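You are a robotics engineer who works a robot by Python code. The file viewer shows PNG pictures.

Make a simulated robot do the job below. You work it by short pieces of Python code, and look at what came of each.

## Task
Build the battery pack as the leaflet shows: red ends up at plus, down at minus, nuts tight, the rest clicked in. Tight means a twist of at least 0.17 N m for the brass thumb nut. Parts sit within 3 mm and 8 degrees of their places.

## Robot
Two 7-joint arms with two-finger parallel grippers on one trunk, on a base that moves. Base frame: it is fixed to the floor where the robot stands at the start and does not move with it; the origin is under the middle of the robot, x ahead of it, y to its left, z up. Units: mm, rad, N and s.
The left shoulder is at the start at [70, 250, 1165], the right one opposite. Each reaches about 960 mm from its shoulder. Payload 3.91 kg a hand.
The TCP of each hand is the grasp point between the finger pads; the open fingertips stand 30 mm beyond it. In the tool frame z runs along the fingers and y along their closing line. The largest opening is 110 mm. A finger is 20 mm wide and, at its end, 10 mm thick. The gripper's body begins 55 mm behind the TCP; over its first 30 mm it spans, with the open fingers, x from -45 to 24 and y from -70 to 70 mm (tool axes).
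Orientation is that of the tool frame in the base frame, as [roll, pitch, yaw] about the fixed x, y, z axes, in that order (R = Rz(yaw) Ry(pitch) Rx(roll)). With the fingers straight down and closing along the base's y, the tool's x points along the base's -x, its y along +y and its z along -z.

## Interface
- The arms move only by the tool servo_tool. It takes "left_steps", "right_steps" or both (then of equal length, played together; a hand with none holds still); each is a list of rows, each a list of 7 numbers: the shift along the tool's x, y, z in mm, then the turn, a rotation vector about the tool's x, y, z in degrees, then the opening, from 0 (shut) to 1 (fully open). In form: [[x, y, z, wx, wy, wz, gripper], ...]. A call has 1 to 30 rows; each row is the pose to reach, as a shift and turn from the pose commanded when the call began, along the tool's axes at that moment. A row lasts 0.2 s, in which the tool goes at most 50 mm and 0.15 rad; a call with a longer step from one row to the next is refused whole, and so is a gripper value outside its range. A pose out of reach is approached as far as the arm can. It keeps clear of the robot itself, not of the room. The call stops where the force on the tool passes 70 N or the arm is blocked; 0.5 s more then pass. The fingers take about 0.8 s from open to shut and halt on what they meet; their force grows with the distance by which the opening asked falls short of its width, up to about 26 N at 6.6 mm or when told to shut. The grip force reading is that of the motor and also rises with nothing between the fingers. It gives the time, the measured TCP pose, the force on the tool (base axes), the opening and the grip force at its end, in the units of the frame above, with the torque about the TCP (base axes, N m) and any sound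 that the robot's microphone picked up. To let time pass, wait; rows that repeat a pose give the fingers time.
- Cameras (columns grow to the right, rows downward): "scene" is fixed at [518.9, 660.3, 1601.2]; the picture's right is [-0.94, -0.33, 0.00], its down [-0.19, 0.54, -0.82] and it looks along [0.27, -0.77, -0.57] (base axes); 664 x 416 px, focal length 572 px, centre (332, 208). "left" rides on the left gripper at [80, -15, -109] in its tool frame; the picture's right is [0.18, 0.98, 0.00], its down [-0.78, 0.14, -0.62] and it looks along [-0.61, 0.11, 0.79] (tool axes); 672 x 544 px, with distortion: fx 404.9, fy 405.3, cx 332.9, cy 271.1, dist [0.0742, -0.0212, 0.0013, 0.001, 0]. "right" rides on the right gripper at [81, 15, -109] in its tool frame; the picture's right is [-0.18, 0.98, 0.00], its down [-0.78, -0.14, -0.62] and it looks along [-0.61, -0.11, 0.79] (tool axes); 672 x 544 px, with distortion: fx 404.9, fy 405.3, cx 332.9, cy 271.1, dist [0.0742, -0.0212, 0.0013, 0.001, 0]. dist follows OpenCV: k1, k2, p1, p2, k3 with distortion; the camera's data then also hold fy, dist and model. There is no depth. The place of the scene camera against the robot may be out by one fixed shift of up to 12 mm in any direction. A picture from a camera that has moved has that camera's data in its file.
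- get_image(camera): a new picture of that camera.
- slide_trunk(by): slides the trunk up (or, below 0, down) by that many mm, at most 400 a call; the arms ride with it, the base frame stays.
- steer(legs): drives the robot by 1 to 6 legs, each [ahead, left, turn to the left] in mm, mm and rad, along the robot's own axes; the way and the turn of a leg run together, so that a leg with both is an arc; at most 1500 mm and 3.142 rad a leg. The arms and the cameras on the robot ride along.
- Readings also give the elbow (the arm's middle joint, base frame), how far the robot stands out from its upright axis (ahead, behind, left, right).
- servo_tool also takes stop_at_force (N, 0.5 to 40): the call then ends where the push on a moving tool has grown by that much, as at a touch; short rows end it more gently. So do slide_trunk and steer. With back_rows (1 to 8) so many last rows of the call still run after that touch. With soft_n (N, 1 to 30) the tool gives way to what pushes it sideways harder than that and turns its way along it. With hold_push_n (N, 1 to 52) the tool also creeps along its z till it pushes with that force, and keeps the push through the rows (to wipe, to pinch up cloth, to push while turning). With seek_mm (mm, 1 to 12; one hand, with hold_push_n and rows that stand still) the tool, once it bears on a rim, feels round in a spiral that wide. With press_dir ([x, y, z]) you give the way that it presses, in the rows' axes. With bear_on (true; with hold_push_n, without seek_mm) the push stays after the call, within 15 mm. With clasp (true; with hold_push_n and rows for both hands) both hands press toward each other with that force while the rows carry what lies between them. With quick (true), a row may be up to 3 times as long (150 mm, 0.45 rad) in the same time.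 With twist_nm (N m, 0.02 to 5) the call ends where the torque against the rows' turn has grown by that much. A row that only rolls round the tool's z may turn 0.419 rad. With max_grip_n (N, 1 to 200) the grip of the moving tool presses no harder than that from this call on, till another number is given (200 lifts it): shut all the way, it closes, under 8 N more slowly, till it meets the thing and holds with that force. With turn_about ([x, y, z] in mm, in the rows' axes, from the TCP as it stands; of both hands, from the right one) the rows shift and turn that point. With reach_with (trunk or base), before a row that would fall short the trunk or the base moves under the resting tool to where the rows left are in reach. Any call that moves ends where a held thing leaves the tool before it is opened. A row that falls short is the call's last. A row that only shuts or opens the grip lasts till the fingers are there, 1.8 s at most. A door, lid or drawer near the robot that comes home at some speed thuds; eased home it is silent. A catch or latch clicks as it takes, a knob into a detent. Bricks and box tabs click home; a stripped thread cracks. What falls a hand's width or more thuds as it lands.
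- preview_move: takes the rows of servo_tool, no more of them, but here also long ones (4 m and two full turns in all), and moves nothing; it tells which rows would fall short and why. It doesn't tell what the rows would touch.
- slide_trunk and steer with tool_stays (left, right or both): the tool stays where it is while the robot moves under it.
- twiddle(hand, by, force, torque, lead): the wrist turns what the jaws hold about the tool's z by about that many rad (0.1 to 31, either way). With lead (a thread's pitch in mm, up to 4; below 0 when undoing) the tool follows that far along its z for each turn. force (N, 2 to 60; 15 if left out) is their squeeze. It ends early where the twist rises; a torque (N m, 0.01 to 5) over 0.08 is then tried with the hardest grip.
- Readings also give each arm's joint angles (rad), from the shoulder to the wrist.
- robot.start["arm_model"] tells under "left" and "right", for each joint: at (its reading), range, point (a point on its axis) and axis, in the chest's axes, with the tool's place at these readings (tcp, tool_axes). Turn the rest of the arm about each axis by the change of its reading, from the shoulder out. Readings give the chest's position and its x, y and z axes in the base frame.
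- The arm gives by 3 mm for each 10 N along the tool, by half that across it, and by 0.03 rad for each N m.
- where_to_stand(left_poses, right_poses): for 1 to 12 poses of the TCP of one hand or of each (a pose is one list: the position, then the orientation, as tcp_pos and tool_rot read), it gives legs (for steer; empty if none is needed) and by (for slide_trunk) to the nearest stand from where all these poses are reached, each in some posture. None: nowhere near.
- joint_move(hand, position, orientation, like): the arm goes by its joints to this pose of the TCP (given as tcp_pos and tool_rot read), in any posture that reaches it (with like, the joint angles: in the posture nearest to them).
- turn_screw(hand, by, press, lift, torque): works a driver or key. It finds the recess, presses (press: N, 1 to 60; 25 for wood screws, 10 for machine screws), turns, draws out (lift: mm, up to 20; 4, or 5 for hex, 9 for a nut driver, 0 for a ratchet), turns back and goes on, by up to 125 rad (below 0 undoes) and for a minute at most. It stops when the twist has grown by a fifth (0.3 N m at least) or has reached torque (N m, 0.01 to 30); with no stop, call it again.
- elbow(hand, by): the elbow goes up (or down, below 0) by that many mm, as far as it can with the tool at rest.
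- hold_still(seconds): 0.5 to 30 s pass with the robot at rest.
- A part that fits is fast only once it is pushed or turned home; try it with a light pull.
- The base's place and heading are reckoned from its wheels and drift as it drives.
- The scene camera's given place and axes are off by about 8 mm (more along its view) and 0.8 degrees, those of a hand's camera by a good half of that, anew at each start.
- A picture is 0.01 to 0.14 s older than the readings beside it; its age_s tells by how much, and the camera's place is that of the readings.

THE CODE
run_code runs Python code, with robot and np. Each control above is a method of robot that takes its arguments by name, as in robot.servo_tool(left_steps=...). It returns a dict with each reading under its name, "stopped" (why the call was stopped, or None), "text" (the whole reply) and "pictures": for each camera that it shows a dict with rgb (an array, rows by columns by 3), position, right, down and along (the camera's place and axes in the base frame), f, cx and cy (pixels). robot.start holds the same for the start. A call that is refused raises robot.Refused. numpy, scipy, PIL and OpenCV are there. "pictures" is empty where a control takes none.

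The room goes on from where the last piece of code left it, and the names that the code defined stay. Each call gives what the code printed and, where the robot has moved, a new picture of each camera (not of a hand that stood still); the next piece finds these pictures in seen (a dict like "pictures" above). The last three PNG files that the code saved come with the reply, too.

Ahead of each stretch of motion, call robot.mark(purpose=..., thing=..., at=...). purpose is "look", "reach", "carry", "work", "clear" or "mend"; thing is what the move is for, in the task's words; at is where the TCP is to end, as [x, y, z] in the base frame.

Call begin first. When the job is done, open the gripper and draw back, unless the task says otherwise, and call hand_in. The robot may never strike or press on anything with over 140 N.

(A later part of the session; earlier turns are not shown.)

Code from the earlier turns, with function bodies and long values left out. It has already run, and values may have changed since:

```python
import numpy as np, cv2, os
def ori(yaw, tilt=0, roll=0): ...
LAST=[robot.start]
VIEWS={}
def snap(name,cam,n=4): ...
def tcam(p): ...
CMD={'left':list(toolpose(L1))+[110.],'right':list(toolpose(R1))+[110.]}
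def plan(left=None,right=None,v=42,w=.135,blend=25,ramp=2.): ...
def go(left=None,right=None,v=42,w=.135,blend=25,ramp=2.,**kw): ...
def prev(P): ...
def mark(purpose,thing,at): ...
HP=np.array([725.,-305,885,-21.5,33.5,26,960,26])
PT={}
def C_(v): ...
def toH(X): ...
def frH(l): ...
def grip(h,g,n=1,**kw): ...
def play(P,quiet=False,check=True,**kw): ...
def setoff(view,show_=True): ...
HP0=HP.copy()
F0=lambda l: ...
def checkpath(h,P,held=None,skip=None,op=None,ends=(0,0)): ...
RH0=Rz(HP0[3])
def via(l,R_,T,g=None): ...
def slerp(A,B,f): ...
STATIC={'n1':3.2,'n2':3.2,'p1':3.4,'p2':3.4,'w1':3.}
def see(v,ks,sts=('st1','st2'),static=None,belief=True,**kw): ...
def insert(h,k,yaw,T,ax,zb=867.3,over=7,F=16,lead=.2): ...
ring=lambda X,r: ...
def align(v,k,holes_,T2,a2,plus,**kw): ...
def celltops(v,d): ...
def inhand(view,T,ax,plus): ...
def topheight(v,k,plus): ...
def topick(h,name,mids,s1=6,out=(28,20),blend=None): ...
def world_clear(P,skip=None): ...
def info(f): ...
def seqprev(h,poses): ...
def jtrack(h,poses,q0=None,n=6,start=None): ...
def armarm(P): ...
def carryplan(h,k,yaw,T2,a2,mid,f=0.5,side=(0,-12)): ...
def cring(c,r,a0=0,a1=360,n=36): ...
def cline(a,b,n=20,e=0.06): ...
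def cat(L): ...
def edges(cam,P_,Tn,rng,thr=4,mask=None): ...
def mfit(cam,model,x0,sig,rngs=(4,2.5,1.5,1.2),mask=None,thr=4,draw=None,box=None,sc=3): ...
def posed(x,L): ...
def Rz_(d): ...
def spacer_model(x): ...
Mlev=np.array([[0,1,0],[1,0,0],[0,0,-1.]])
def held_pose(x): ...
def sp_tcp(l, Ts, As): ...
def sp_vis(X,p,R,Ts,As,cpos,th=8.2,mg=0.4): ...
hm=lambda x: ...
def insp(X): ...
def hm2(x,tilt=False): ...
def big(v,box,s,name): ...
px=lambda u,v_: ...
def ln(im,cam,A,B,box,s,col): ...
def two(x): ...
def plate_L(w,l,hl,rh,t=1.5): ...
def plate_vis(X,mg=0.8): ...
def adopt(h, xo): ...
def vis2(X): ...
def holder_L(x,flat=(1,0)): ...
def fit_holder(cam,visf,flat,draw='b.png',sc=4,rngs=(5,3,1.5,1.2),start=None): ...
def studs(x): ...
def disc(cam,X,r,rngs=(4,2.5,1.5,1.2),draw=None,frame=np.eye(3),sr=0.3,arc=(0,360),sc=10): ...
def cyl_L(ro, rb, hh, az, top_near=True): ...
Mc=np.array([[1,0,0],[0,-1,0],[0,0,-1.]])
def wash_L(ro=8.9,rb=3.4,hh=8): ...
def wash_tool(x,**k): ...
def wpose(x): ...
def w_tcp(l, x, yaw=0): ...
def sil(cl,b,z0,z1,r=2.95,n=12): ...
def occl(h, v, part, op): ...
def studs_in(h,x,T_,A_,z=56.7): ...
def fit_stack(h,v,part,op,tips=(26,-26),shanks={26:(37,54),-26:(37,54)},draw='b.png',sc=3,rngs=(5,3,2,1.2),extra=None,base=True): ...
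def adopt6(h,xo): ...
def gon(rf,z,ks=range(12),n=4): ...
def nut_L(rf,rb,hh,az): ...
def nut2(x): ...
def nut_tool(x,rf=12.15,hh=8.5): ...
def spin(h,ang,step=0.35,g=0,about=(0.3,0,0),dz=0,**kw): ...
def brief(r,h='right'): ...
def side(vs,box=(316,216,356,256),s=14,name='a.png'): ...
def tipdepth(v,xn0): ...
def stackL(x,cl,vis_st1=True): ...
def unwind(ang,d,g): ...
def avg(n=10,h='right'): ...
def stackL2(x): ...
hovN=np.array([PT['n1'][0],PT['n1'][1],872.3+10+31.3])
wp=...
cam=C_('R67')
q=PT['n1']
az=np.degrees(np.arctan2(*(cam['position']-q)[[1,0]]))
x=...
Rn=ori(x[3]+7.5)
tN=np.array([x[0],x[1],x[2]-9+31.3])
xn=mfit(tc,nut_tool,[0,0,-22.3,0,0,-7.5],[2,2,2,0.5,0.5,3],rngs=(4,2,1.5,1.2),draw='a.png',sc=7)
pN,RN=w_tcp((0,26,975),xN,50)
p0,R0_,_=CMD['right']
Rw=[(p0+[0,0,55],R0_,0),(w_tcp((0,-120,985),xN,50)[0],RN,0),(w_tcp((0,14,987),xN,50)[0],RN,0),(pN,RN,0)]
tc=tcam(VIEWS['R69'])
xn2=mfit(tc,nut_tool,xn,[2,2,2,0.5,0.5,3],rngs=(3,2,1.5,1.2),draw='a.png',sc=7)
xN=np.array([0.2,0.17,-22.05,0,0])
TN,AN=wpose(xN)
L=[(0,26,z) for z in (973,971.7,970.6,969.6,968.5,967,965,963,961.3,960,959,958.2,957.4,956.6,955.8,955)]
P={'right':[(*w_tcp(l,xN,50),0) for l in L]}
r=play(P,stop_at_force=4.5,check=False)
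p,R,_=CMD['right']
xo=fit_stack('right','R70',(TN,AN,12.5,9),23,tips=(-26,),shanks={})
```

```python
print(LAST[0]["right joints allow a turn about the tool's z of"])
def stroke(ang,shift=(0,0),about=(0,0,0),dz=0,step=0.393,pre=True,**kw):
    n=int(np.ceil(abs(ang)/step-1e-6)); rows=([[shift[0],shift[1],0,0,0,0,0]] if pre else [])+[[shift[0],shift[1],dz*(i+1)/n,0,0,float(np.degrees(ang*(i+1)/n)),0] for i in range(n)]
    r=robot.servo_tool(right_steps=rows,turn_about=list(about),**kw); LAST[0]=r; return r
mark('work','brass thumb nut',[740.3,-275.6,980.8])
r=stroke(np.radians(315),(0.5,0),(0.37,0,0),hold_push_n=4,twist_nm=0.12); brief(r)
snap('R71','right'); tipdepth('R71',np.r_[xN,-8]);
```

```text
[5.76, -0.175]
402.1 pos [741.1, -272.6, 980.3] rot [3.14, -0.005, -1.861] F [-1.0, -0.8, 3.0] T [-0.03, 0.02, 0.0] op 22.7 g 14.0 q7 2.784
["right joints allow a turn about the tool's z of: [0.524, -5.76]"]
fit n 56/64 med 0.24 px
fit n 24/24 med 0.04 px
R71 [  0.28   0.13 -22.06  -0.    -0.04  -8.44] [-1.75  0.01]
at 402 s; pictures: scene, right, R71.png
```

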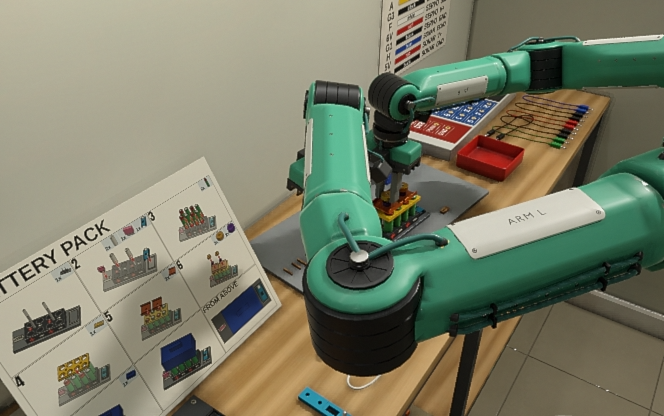

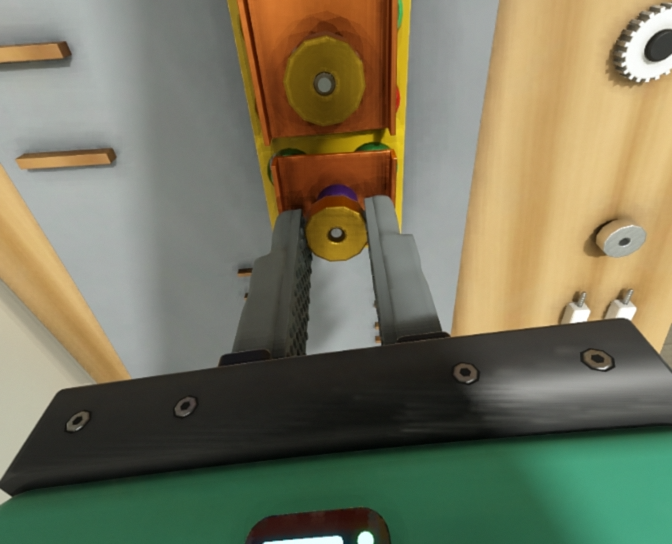

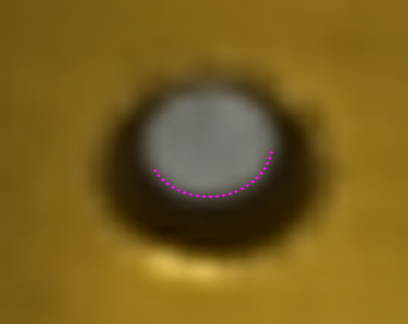

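```python
def windback(ang=np.radians(315),g=33):
    n=int(np.ceil(ang/0.393-1e-6)); rows=[[0,0,0,0,0,0,g/110]]+[[0,0,0,0,0,-float(np.degrees(ang*(i+1)/n)),g/110] for i in range(n)]
    r=robot.servo_tool(right_steps=rows); LAST[0]=r; CMD['right'][2]=g; return r
def centring(v):
    snap(v,'right'); xo=fit_stack('right',v,None,33,tips=(-26,),shanks={},rngs=(6,4,2,1.2)); s=studs_in('right',xo,np.zeros(3),Mc)[0]
    tc=tcam(VIEWS[v]); x=mfit(tc,nut_tool,[s[0],s[1],-22,0,0,-8],[1,2,1,0.3,0.3,6],rngs=(4,2,1.5,1.2),draw='a.png',sc=6); print('stud',s,'nut',x); return s,x
r=windback(); brief(r)
s,x=centring('R72')
```

```text
405.8 pos [741.1, -274.2, 979.0] rot [-3.139, 0.001, -2.647] F [-0.6, -0.5, 0.0] T [-0.03, 0.02, -0.01] op 32.6 g 0.0 q7 -2.67
["right joints allow a turn about the tool's z of: [5.76, -0.175]"]
moved belief right [ 0.15  0.73 -2.47] [ 0.06 -0.31  0.25]
fit n 86/93 med 0.06 px
fit n 87/93 med 0.07 px
[ 731.83 -299.    900.54  -21.95    0.07   -0.08    0.65    0.32   -0.05    2.92    7.1 ]
fit n 59/64 med 0.22 px
stud [  0.34   1.07 -21.85] nut [  0.79   1.06 -19.69  -0.02  -0.07 -14.31]
at 406 s; pictures: scene, right, b.png, a.png
```

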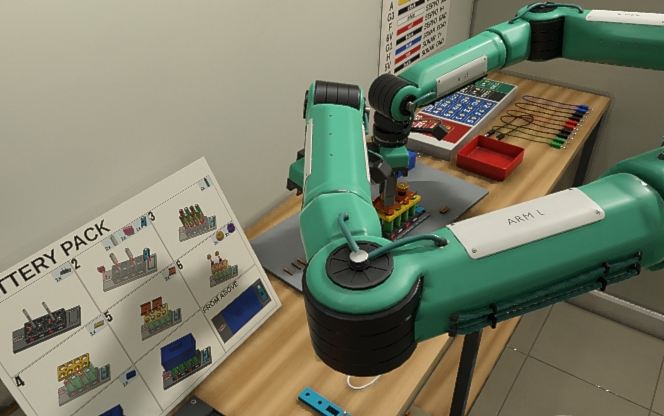

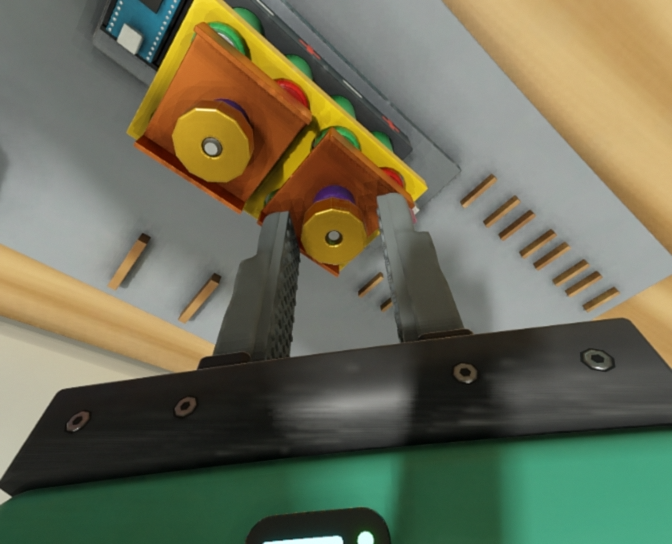

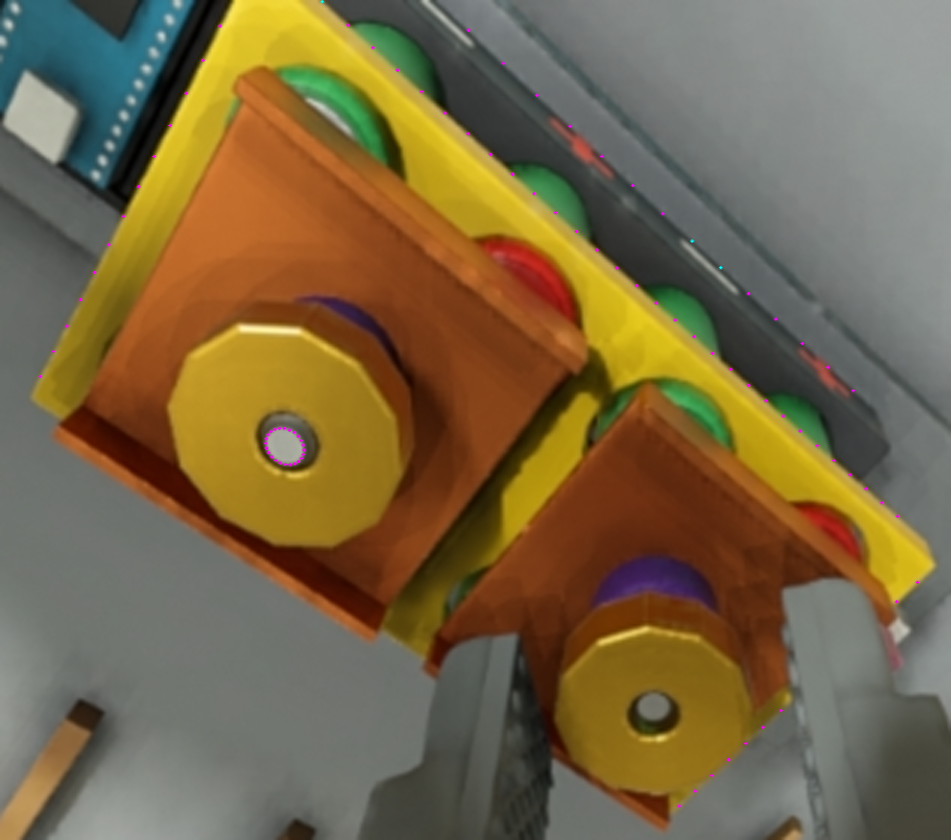

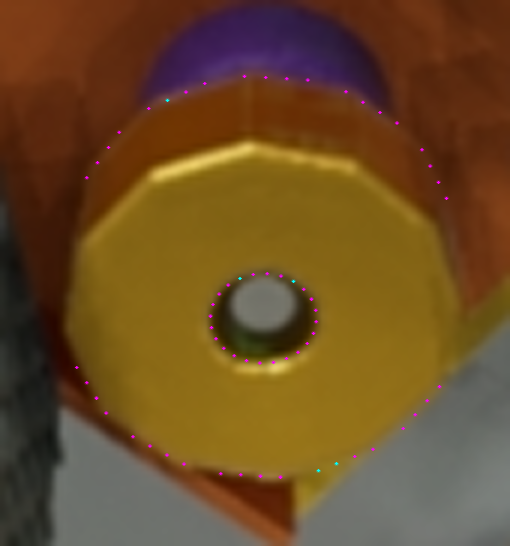

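```python
def regrip_turn(s,ang,ztip,step=0.393,**kw):
    d=[float(s[0]),float(-(s[1]-0.17)),float(-s[2]-ztip)]; print('shift',np.round(d,2))
    n=int(np.ceil(ang/step-1e-6))
    rows=[[*d,0,0,0,33/110],[*d,0,0,0,0]]+[[d[0],d[1],d[2]+ang/2/np.pi*(i+1)/n,0,0,float(np.degrees(ang*(i+1)/n)),0] for i in range(n)]
    r=robot.servo_tool(right_steps=rows,**kw); LAST[0]=r; CMD['right'][2]=0; return r
depth=1.75   # stud tip below the nut's top
for k in range(3):
    assert np.hypot(s[0],s[1])<3
    mark('work','brass thumb nut',[740.8,-274.5,980-0.87*(k+1)])
    r=regrip_turn(s,np.radians(315),21.8+depth,twist_nm=0.12,max_grip_n=16); brief(r)
    if r['stopped']: break
    depth-=0.87
    r=windback(); print(r['stopped'])
    snap('R73_%d'%k,'right'); xo=fit_stack('right','R73_%d'%k,None,33,tips=(-26,),shanks={},rngs=(6,4,2,1.2)); s=studs_in('right',xo,np.zeros(3),Mc)[0]; print(s)
side(['R72']+['R73_%d'%j for j in range(3) if 'R73_%d'%j in VIEWS],(296,190,376,280),4)
```

```text
shift [ 0.34 -0.9  -1.7 ]
409.7 pos [741.1, -274.2, 979.4] rot [3.14, -0.002, -1.867] F [-1.4, 2.1, -0.1] T [0.1, 0.03, 0.03] op 22.7 g 14.7 q7 2.791
["right joints allow a turn about the tool's z of: [0.175, -5.76]"]
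None
moved belief right [ 0.33 -0.37  0.31] [ 0.01  0.13 -0.05]
fit n 69/93 med 0.11 px
fit n 59/92 med 0.10 px
[ 731.46 -298.98  903.42  -21.03    0.     -0.27    0.75   -0.2    -0.09    2.92    7.09]
[  1.07  -0.07 -19.31]
shift [ 1.07  0.24 -3.37]
417.4 pos [740.4, -275.2, 982.6] rot [-3.14, -0.007, -1.874] F [0.4, -1.9, 0.3] T [0.03, -0.06, 0.02] op 22.6 g 14.6 q7 2.803
["right joints allow a turn about the tool's z of: [0.175, -5.76]"]
None
moved belief right [-1.85  0.06  3.3 ] [ 0.15 -0.03  0.1 ]
fit n 76/93 med 0.14 px
fit n 56/93 med 0.06 px
[ 730.82 -297.81  902.83  -21.82   -0.01   -0.03    0.55   -0.08   -0.13    2.92    7.13]
[ -0.88   0.   -23.2 ]
shift [-0.88  0.17  1.39]
425.1 pos [740.1, -274.4, 979.9] rot [3.139, -0.003, -1.866] F [-1.7, 0.1, -0.6] T [0.03, -0.04, 0.02] op 22.7 g 15.1 q7 2.789
["right joints allow a turn about the tool's z of: [0.175, -5.76]"]
None
moved belief right [ 1.92 -0.03 -3.17] [-0.11  0.14 -0.04]
fit n 67/93 med 0.12 px
fit n 54/93 med 0.10 px
[ 731.76 -299.37  903.05  -21.26   -0.     -0.31    0.75   -0.28   -0.13    2.92    7.09]
[  1.     0.48 -19.81]
at 429 s; pictures: scene, b.png, a.png
```

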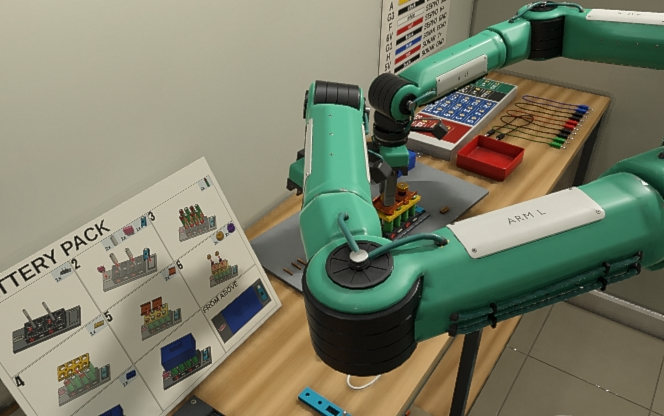

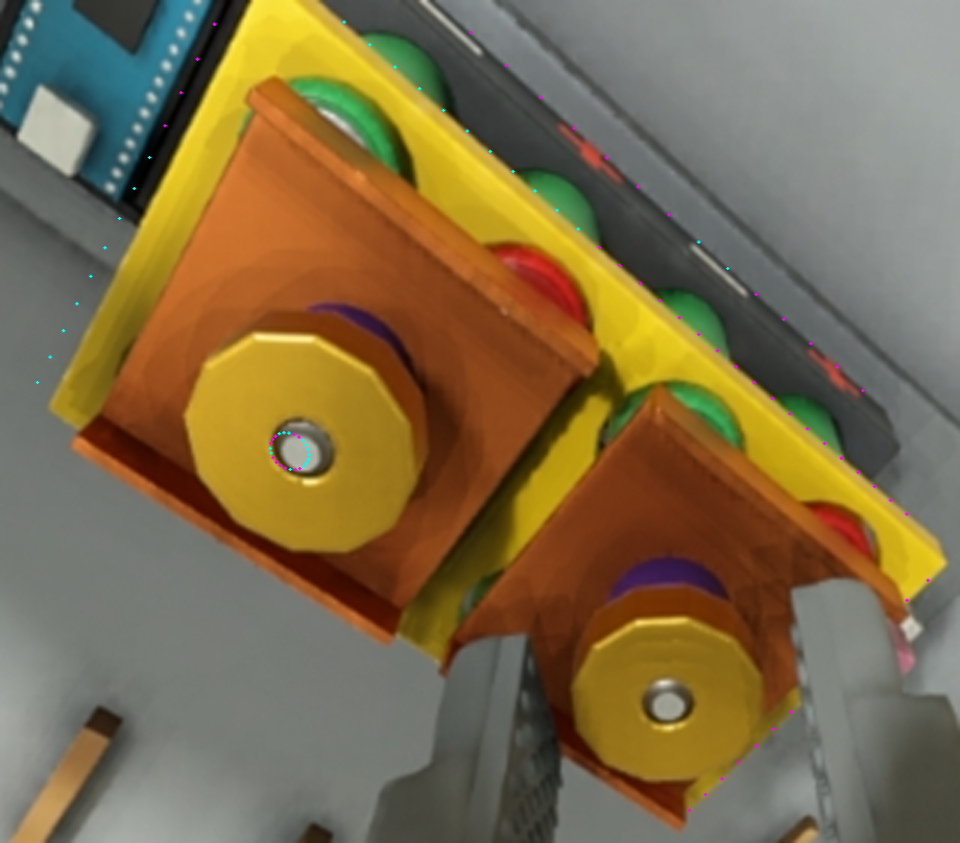

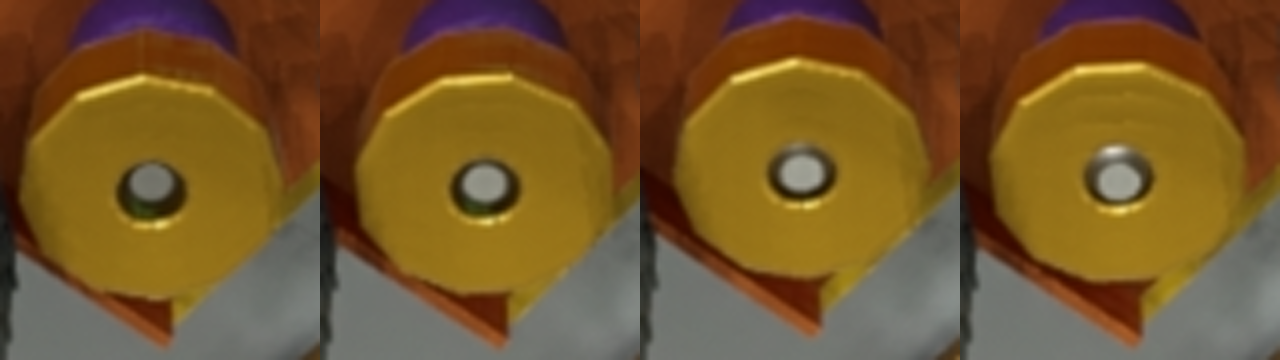

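```python
HP[0],HP[1],HP[3]=731.4,-299.0,-21.95; RH=Rz_(HP[3]); MY_=None
print(frH((0,26,956.7)),toH(frH((0,26,956.7))))
xo=fit_stack('right','R73_2',None,33,tips=(26,-26),shanks={},rngs=(3,2,1.5,1.2)); s=studs_in('right',xo,np.zeros(3),Mc)[0]; print(s)
tc=tcam(VIEWS['R73_2']); x=mfit(tc,nut_tool,[s[0],s[1],s[2]-0.9,0,0,-8],[0.1,0.1,2,0.3,0.3,6],rngs=(3,2,1.5,1.2),draw='a.png',sc=6); print(x)
```

```text
[ 741.12 -274.88  956.7 ] [ -0.   26.  956.7]
moved belief right [0. 0. 0.] [0. 0. 0.]
fit n 86/117 med 0.19 px
fit n 89/117 med 0.11 px
[ 731.64 -299.49  902.74  -21.05   -0.02   -0.57    1.03   -0.03   -0.24    2.92    7.07]
[  1.38   0.24 -20.14]
fit n 54/64 med 0.20 px
[  0.98   0.33 -21.8   -0.09   0.03  -8.13]
at 429 s; pictures: b.png, a.png
```

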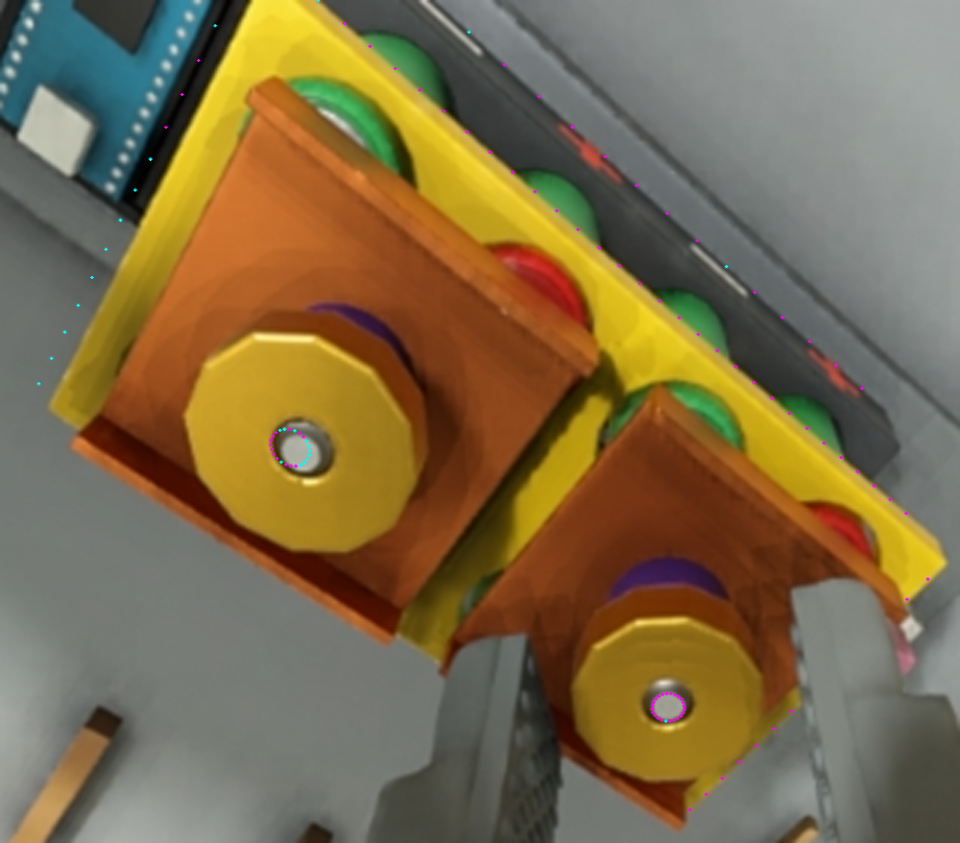

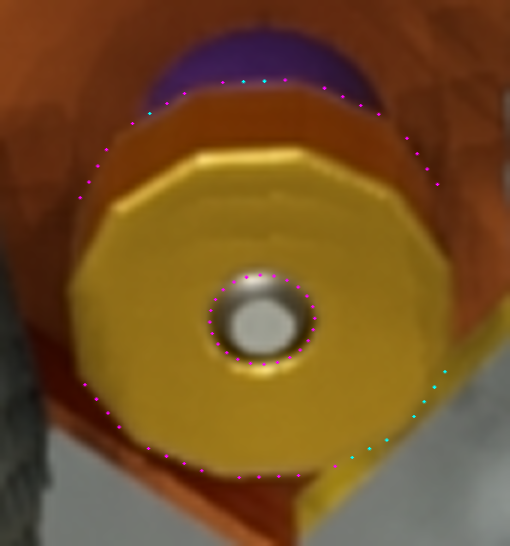

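```python
st1=frH((0,26,900))
for y0 in(-20.5,-23.5):
    c0=st1-Rz_(y0)@np.array([0,26,0]); HP[0],HP[1],HP[3]=c0[0],c0[1],y0; RH=Rz_(HP[3])
    xo=fit_stack('right','R73_2',None,33,tips=(26,-26),shanks={},rngs=(5,3,2,1.2),draw='b%d.png'%-y0); s=studs_in('right',xo,np.zeros(3),Mc)[0]; print(s)
```

```text
moved belief right [0. 0. 0.] [0. 0. 0.]
fit n 108/116 med 0.07 px
fit n 109/116 med 0.07 px
[ 732.77 -298.64  899.84  -21.11    0.02   -0.01    0.64    0.27   -0.18    2.92    7.1 ]
[ -0.38   0.49 -23.01]
moved belief right [0. 0. 0.] [0. 0. 0.]
fit n 93/117 med 0.13 px
fit n 110/116 med 0.07 px
[ 732.76 -298.64  899.85  -21.13    0.01   -0.01    0.65    0.28   -0.16    2.92    7.1 ]
[ -0.38   0.5  -23.01]
at 429 s; pictures: b20.png, b23.png
```

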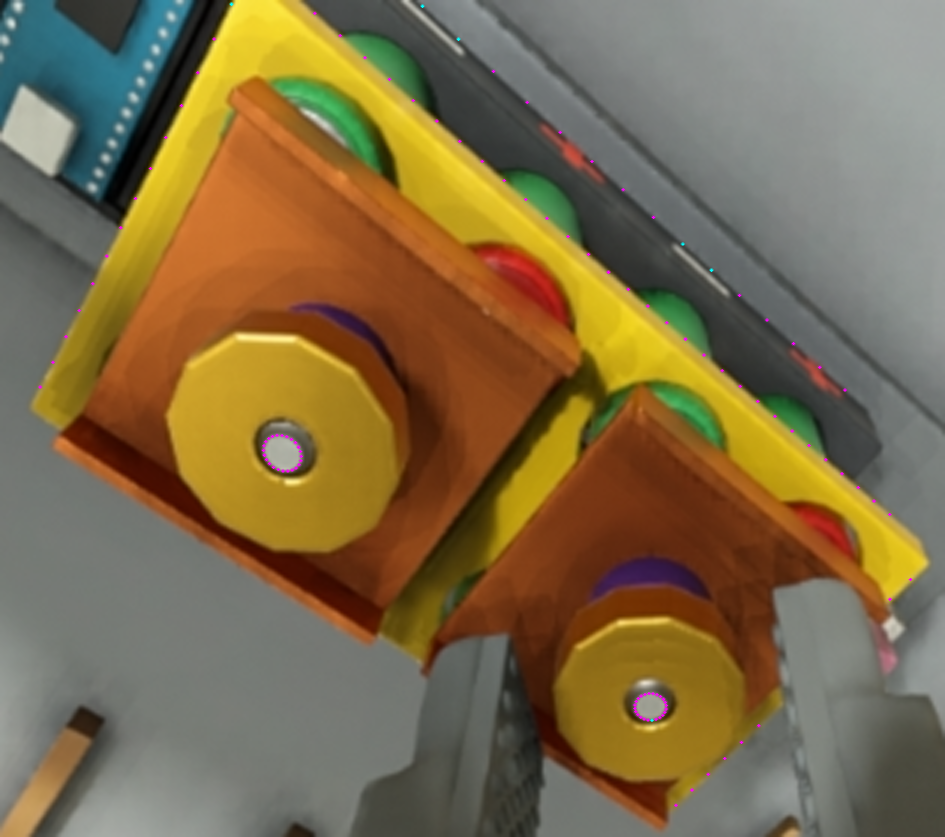

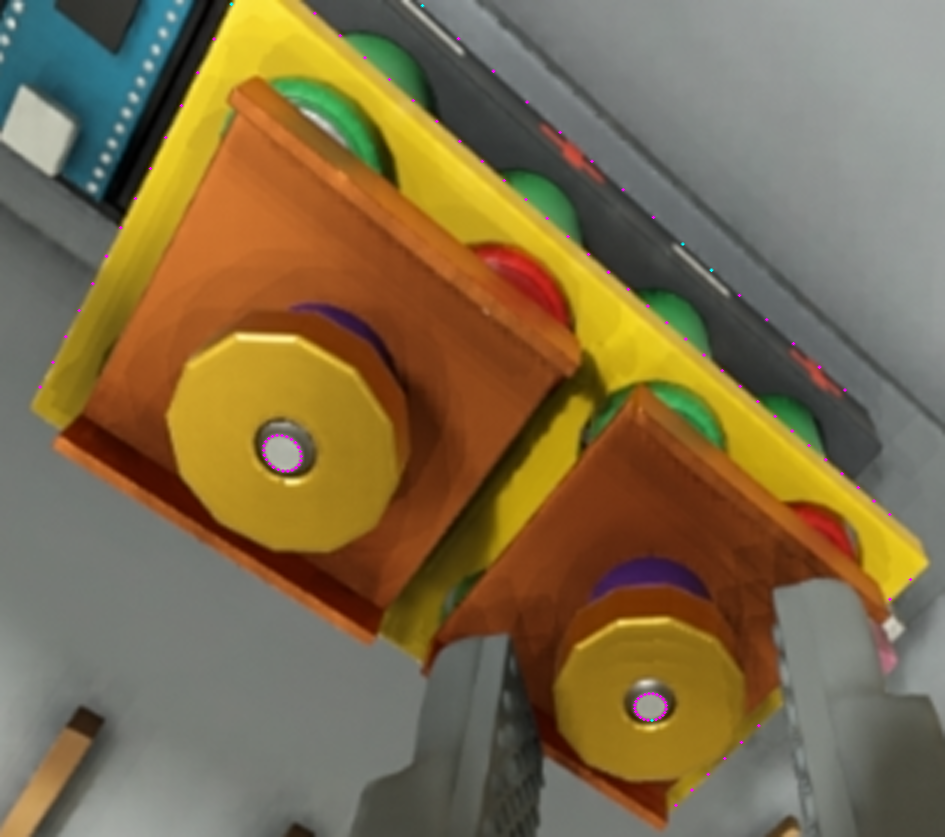

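```python
HP[0],HP[1],HP[3]=732.4,-298.8,-21.12; RH=Rz_(HP[3])
d=[float(s[0]),float(-(s[1]-0.17)),float(-s[2]-20.9)]; print(d)
A=np.cumsum([0.3]*5+[0.2,0.15,0.12,0.1]+[0.075]*19)
rows=[[*d,0,0,0,33/110],[*d,0,0,0,0]]+[[d[0],d[1],d[2]+a/2/np.pi,0,0,float(np.degrees(a)),0] for a in A]
mark('work','brass thumb nut',[741.5,-274.5,977])
r=robot.servo_tool(right_steps=rows,twist_nm=0.2,max_grip_n=200); LAST[0]=r; CMD['right'][2]=0; brief(r); print(A[-1])
snap('R74','right')
```

```text
[-0.38048445589029345, -0.3276745077131141, 2.107817655786171]
435.6 pos [739.8, -275.3, 976.4] rot [3.142, 0.007, 0.342] F [-2.2, -1.3, 0.3] T [0.01, -0.04, 0.09] op 22.2 g 25.8 q7 0.611
["right joints allow a turn about the tool's z of: [2.443, -3.491]", 'stopped in row 28 (right hand): the torque grew by the amount asked; the commanded pose is now the measured one']
3.495000000000003
at 436 s; pictures: scene, right
```

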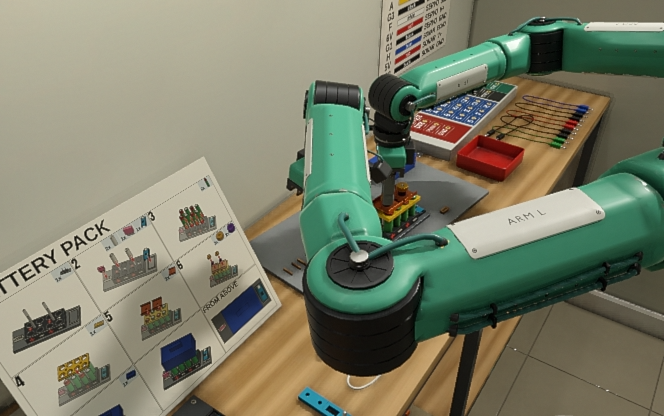

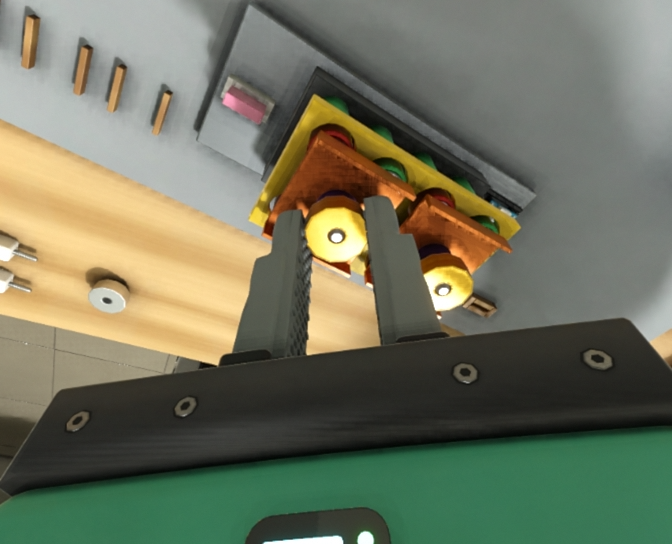

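```python
r=spin('right',0.05,step=0.025,about=(0,0,0)); brief(r)
snap('R75','right')
```

```text
436.3 pos [739.8, -275.2, 976.4] rot [-3.141, 0.008, 0.302] F [-1.5, -2.2, -0.5] T [0.05, -0.06, 0.21] op 22.2 g 26.7 q7 0.646
["right joints allow a turn about the tool's z of: [2.443, -3.665]"]
at 436 s; pictures: scene
```

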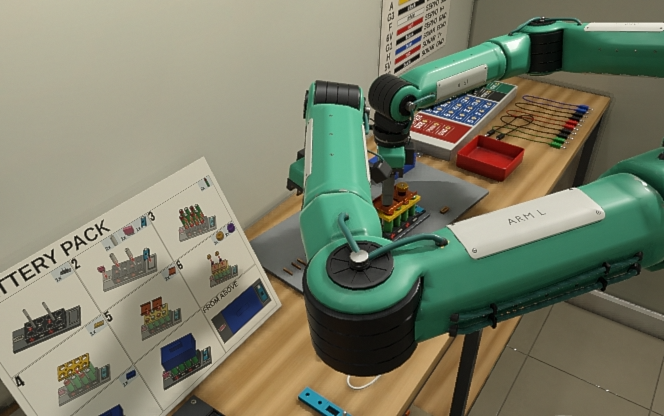

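```python
r=spin('right',0.07,step=0.035,about=(0,0,0)); brief(r)
snap('R76','right')
def fit_back(v,draw='b.png'):
    cam=C_(v); visf=occl('right',v,(TN,AN,12.5,9),22.3)
    def L(x):
        A=[cring((0,b,56.7),2.05,n=24) for b in(26,-26)]
        S=[cline((-30,s*53.9,0),(30,s*53.9,0),14) for s in(-1,)]+[cline((30,-53.9,-7.1),(30,53.9,-7.1),30)]
        A.append(posed(np.r_[x[6],x[7],26.0,x[8],0,0],S)); A+=[cline((30,-54,-32.7),(30,54,-32.7),16)]
        return posed(x[:6],A)
    x0=np.array([HP[0]-1,HP[1]-0.5,900,HP[3],0,0,0.65,0.3,-0.1]); vis=visf(L(x0)[0]); vis[:48]=True
    x=mfit(cam,lambda x:tuple(a[vis] for a in L(x)),x0,[3,3,3,3,0.15,0.15,0.3,0.3,0.3],rngs=(5,3,2,1.2),draw=draw); print(x); return x
setoff('R74'); fit_back('R74','a.png'); setoff('R76'); xo=fit_back('R76')
```

```text
437.0 pos [739.8, -275.2, 976.4] rot [-3.141, 0.008, 0.235] F [-3.0, -1.3, 0.2] T [0.02, -0.02, 0.28] op 22.3 g 26.2 q7 0.712
["right joints allow a turn about the tool's z of: [2.269, -3.665]"]
moved belief right [-2.24 -0.64 -2.69] [  0.79   0.36 171.19]
fit n 100/108 med 0.11 px
[ 729.28 -298.85  899.01  -21.91   -0.07    0.03    0.63   -0.01   -0.21]
moved belief right [ 0.07 -0.1   0.05] [-0.    0.07 -6.04]
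fit n 86/108 med 0.10 px
[ 730.3  -298.94  899.8   -21.      0.03   -0.     -0.33    0.38   -1.77]
at 437 s; pictures: scene, right, a.png, b.png
```

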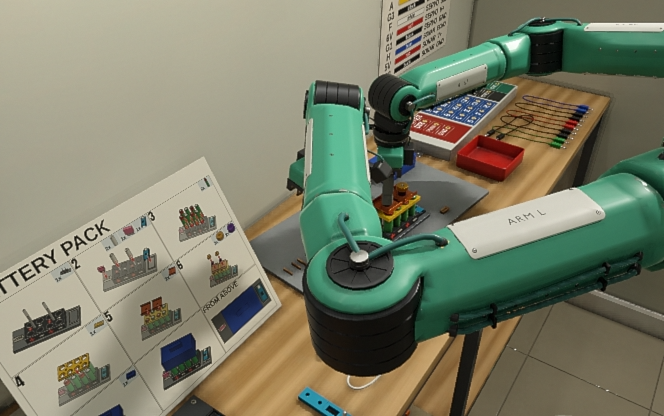

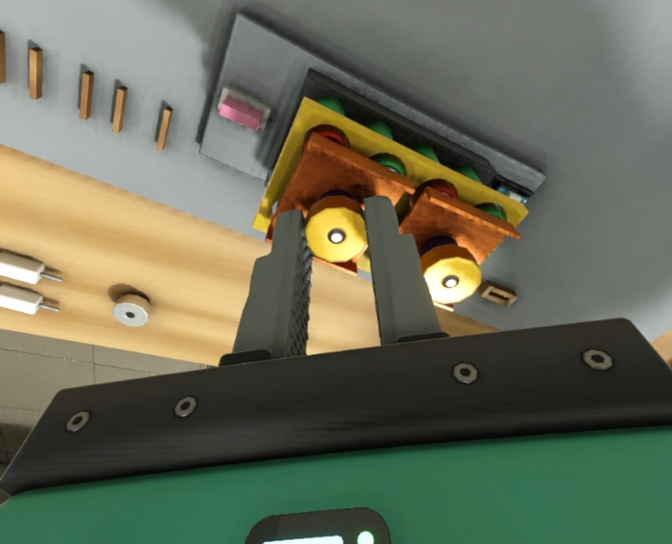

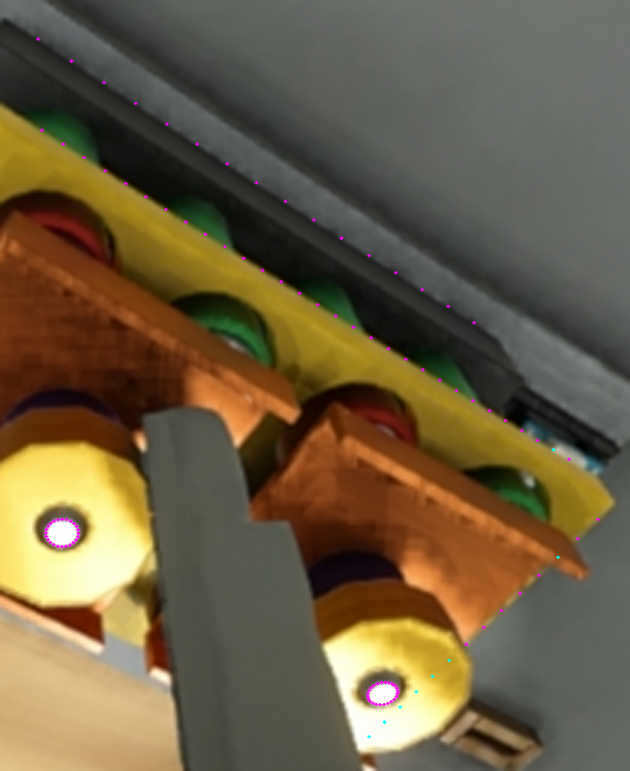

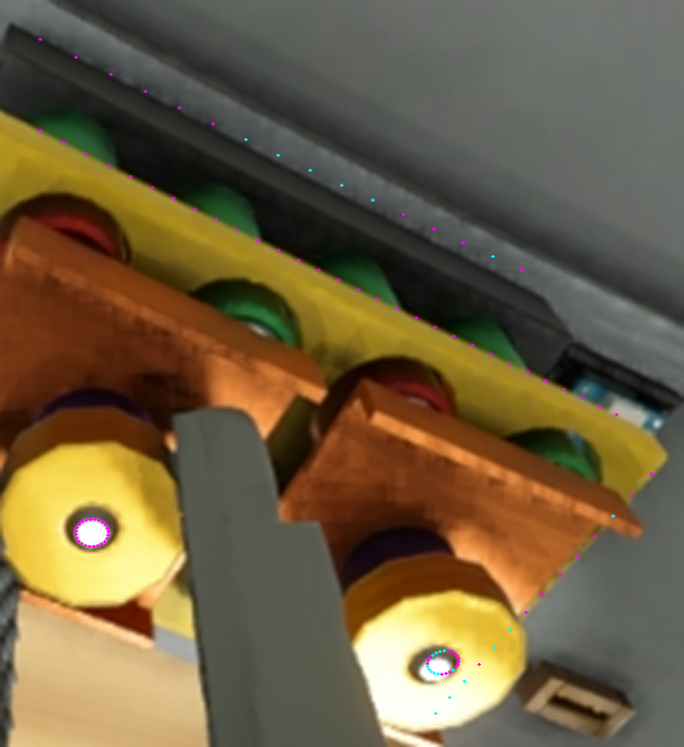

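```python
HP[0],HP[1],HP[3]=730.2,-299.0,-22.4; RH=Rz_(HP[3])
p,R,_=CMD['right']; CMD['right'][2]=0; Rg=ori(HP0[3]-90)
mark('clear','brass thumb nut',p+[0,0,35]); r=play({'right':[(p,R,34)]},check=False,quiet=True)
hov=F0((144,-183,910+10+31.3))
wp=[(p+[0,0,34],R,34),(frH((50,-50,1015)),slerp(R,Rg,0.45),32),(hov+[-6,6,35],slerp(R,Rg,0.97),30),(hov,Rg,30)]
P=plan(right=wp,blend=16,w=0.145); checkpath('right',P); armarm(P); prev(P)
print(seqprev('right',[(w[0],w[1]) for w in wp]+[(hov-[0,0,22],Rg)]))
```

```text
11 rows; close: {} leaflet to arm axis 316 q [ 1.38  0.35 -1.58  1.1  -1.69  1.42 -0.78] 0.0
arm-arm (108, 0)
every row is in reach
every row is in reach
at 438 s; pictures: scene, right
```

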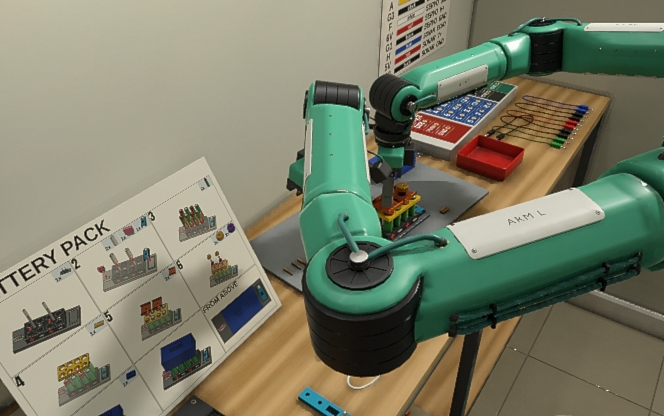

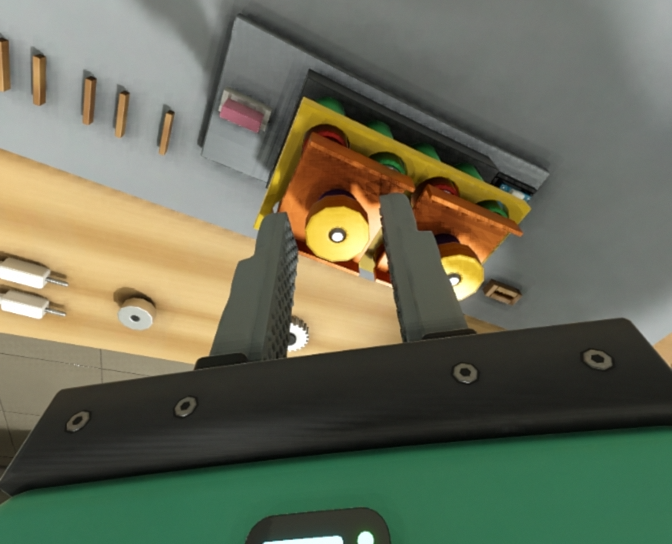

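```python
snap('R77','right'); keep=[a.copy() for a in CMD['right'][:2]]
HPk=HP.copy(); HP[0]+=1; HP[1]+=0.5; xo=fit_back('R77','b.png'); HP[:]=HPk
cam=C_('R77'); Rf=Rz_(xo[3])
for b in(26,-26):
    c=xo[:3]+Rf@np.array([0,b,33.3])
    x=mfit(cam,lambda x:posed(np.r_[c+Rf@np.r_[x[0],0,0],xo[3]+x[1],0,0],[cline((23.9,-21.7,-1.3),(23.9,21.7,-1.3),20),cline((22.1,-21.7,8.3),(22.1,21.7,8.3),20)]),[0,0],[1,5],rngs=(3,2,1.2),draw='p%d.png'%b); print(b,x)
mark('reach','cover',hov); r=play(P)
snap('R78','right')
```

```text
fit n 95/108 med 0.13 px
[ 728.93 -298.66  899.27  -22.12    0.01    0.06    0.64    0.3    -0.15]
fit n 38/40 med 0.19 px
26 [ 0.07 -0.55]
fit n 38/40 med 0.15 px
-26 [0.43 0.82]
right cmd [ 796.99 -526.06  951.3 ] read-cmd [-1.09  0.06  2.4 ] [ 0.04 -0.05 -0.4 ]
 t 440.2  chest z 1269.6
  right [795.9, -526.0, 953.7] F [-0.4, 0.0, 0.2] T [0.02, -0.02, 0.0] op 30.8 g 0.0 q [ 1.39  0.36 -1.58  1.13 -1.7   1.43 -0.75]
at 440 s; pictures: scene, right, b.png, p26.png, p-26.png
```

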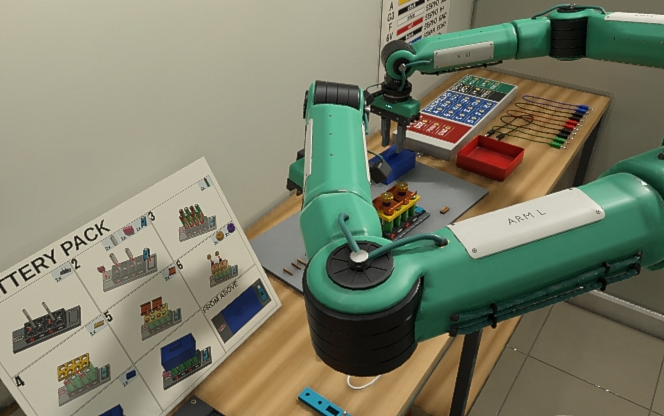

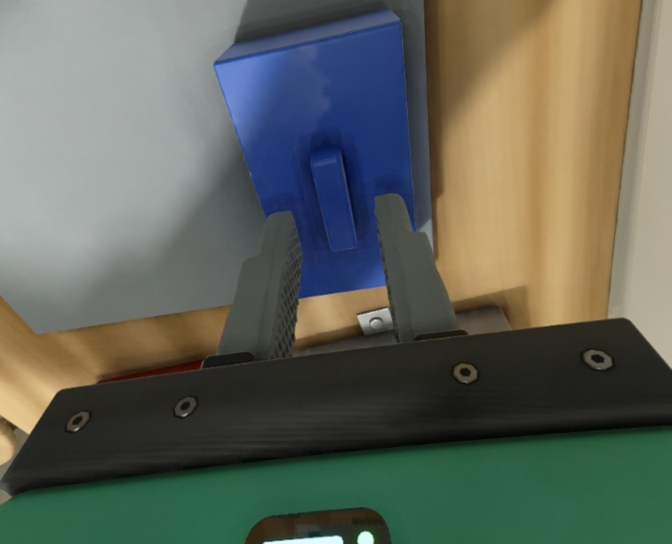

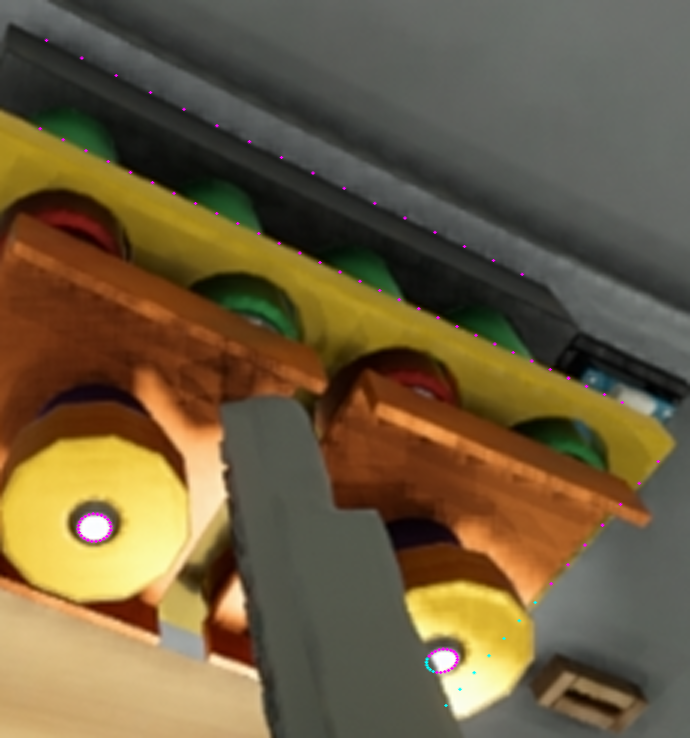

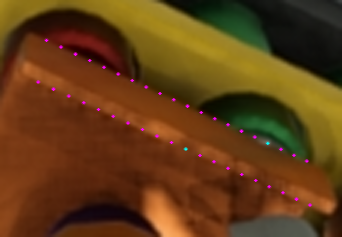

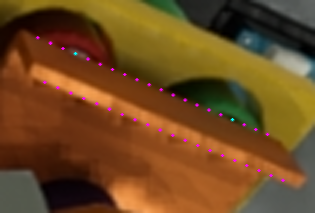

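```python
def cover_L(w,l,H_,hw,hl,hh):
    L=[cline((s*w,-15,0),(s*w,l,0),24) for s in(-1,1)]+[cline((-14,-l,0),(26,-l,0),14),cline((-w,l,0),(w,l,0),20),cline((-w,l,-H_),(w,l,-H_),20)]
    L+=[cline((s*hw,-hl,hh),(s*hw,hl,hh),14) for s in(-1,1)]+[cline((-hw,-hl,hh),(hw,-hl,hh),6,0.2)]
    return L
cam=C_('R78'); c0=F0((144,-183.3,897.))
xc=mfit(cam,lambda x:posed(np.r_[x[:4],0,0],cover_L(*x[4:])),[c0[0],c0[1],897.3,-21.7,34,58,38.5,6.5,23,13],[3,3,1,2,1,1,1,1,2,1],rngs=(7,5,3,2,1.2),draw='a.png',sc=3,thr=2); print(xc)
```

```text
fit n 131/136 med 0.13 px
[ 795.16 -526.39  897.36  -21.74   34.03   57.7    39.69    6.41   22.93   11.93]
at 440 s; pictures: a.png
```

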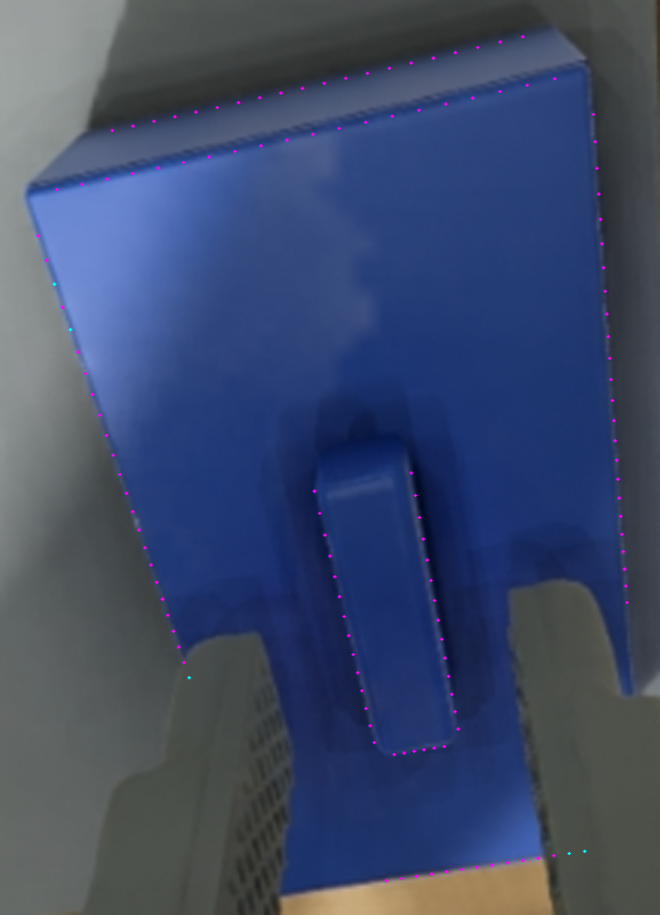

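```python
setoff('R78'); Rg=ori(xc[3]-90); tg=np.array([xc[0],xc[1],xc[2]+1.6+31.3])+RH0@np.array([0,0.2,0])
mark('reach','cover',tg)
r=go(right=[(tg+[0,0,13],Rg,30),(tg,Rg,30)],v=7,blend=2,ramp=1,stop_at_force=3)
assert not r['stopped']
r=grip('right',0,max_grip_n=10)
snap('R79','right'); tc=tcam(VIEWS['R79']); CD=list(xc[4:])
def cover_tool(x):
    w,l,H_,hw,hl,hh=CD
    L=[cline((s*w,-45,0),(s*w,l,0),24) for s in(-1,1)]+[cline((-w,l,0),(w,l,0),20),cline((-w,l,-H_),(w,l,-H_),20),cline((-6,-l,0),(9,-l,0),6),cline((-hw,-hl,hh),(hw,-hl,hh),6,0.2)]
    P_,Tn=posed(x,L); return P_@Mlev.T,Tn@Mlev.T
xh=mfit(tc,cover_tool,[0,0,-32.9,0,0,0],[2,2,2,2,0.7,0.7],rngs=(3,2,1.5,1.2),draw='b.png',sc=3,thr=2); print(xh)
```

```text
moved belief right [-1.77 -0.93  2.48] [ 0.03 -0.   -0.47]
right cmd [ 795.24 -526.2   930.26] read-cmd [ 0.86  1.2  -1.96] [0.   0.16 0.03]
 t 441.6  chest z 1269.6
  right [796.1, -525.0, 928.3] F [0.9, -1.3, 0.9] T [-0.02, 0.0, -0.03] op 30.8 g 0.4 q [ 1.36  0.35 -1.59  1.1  -1.71  1.4  -0.77]
right cmd [ 795.24 -526.2   930.26] read-cmd [ 0.76  1.2  -1.96] [-0.04  0.05  0.03]
 t 442.9  chest z 1269.6
  right [796.0, -525.0, 928.3] F [0.33, 0.09, 2.13] T [0.02, -0.05, 0.03] op 11.6 g 10.5 q [ 1.36  0.35 -1.59  1.1  -1.71  1.39 -0.77]
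fit n 88/100 med 0.17 px
[  0.13  -0.22 -33.63  -0.05   0.07   1.68]
at 443 s; pictures: scene, right, b.png
```

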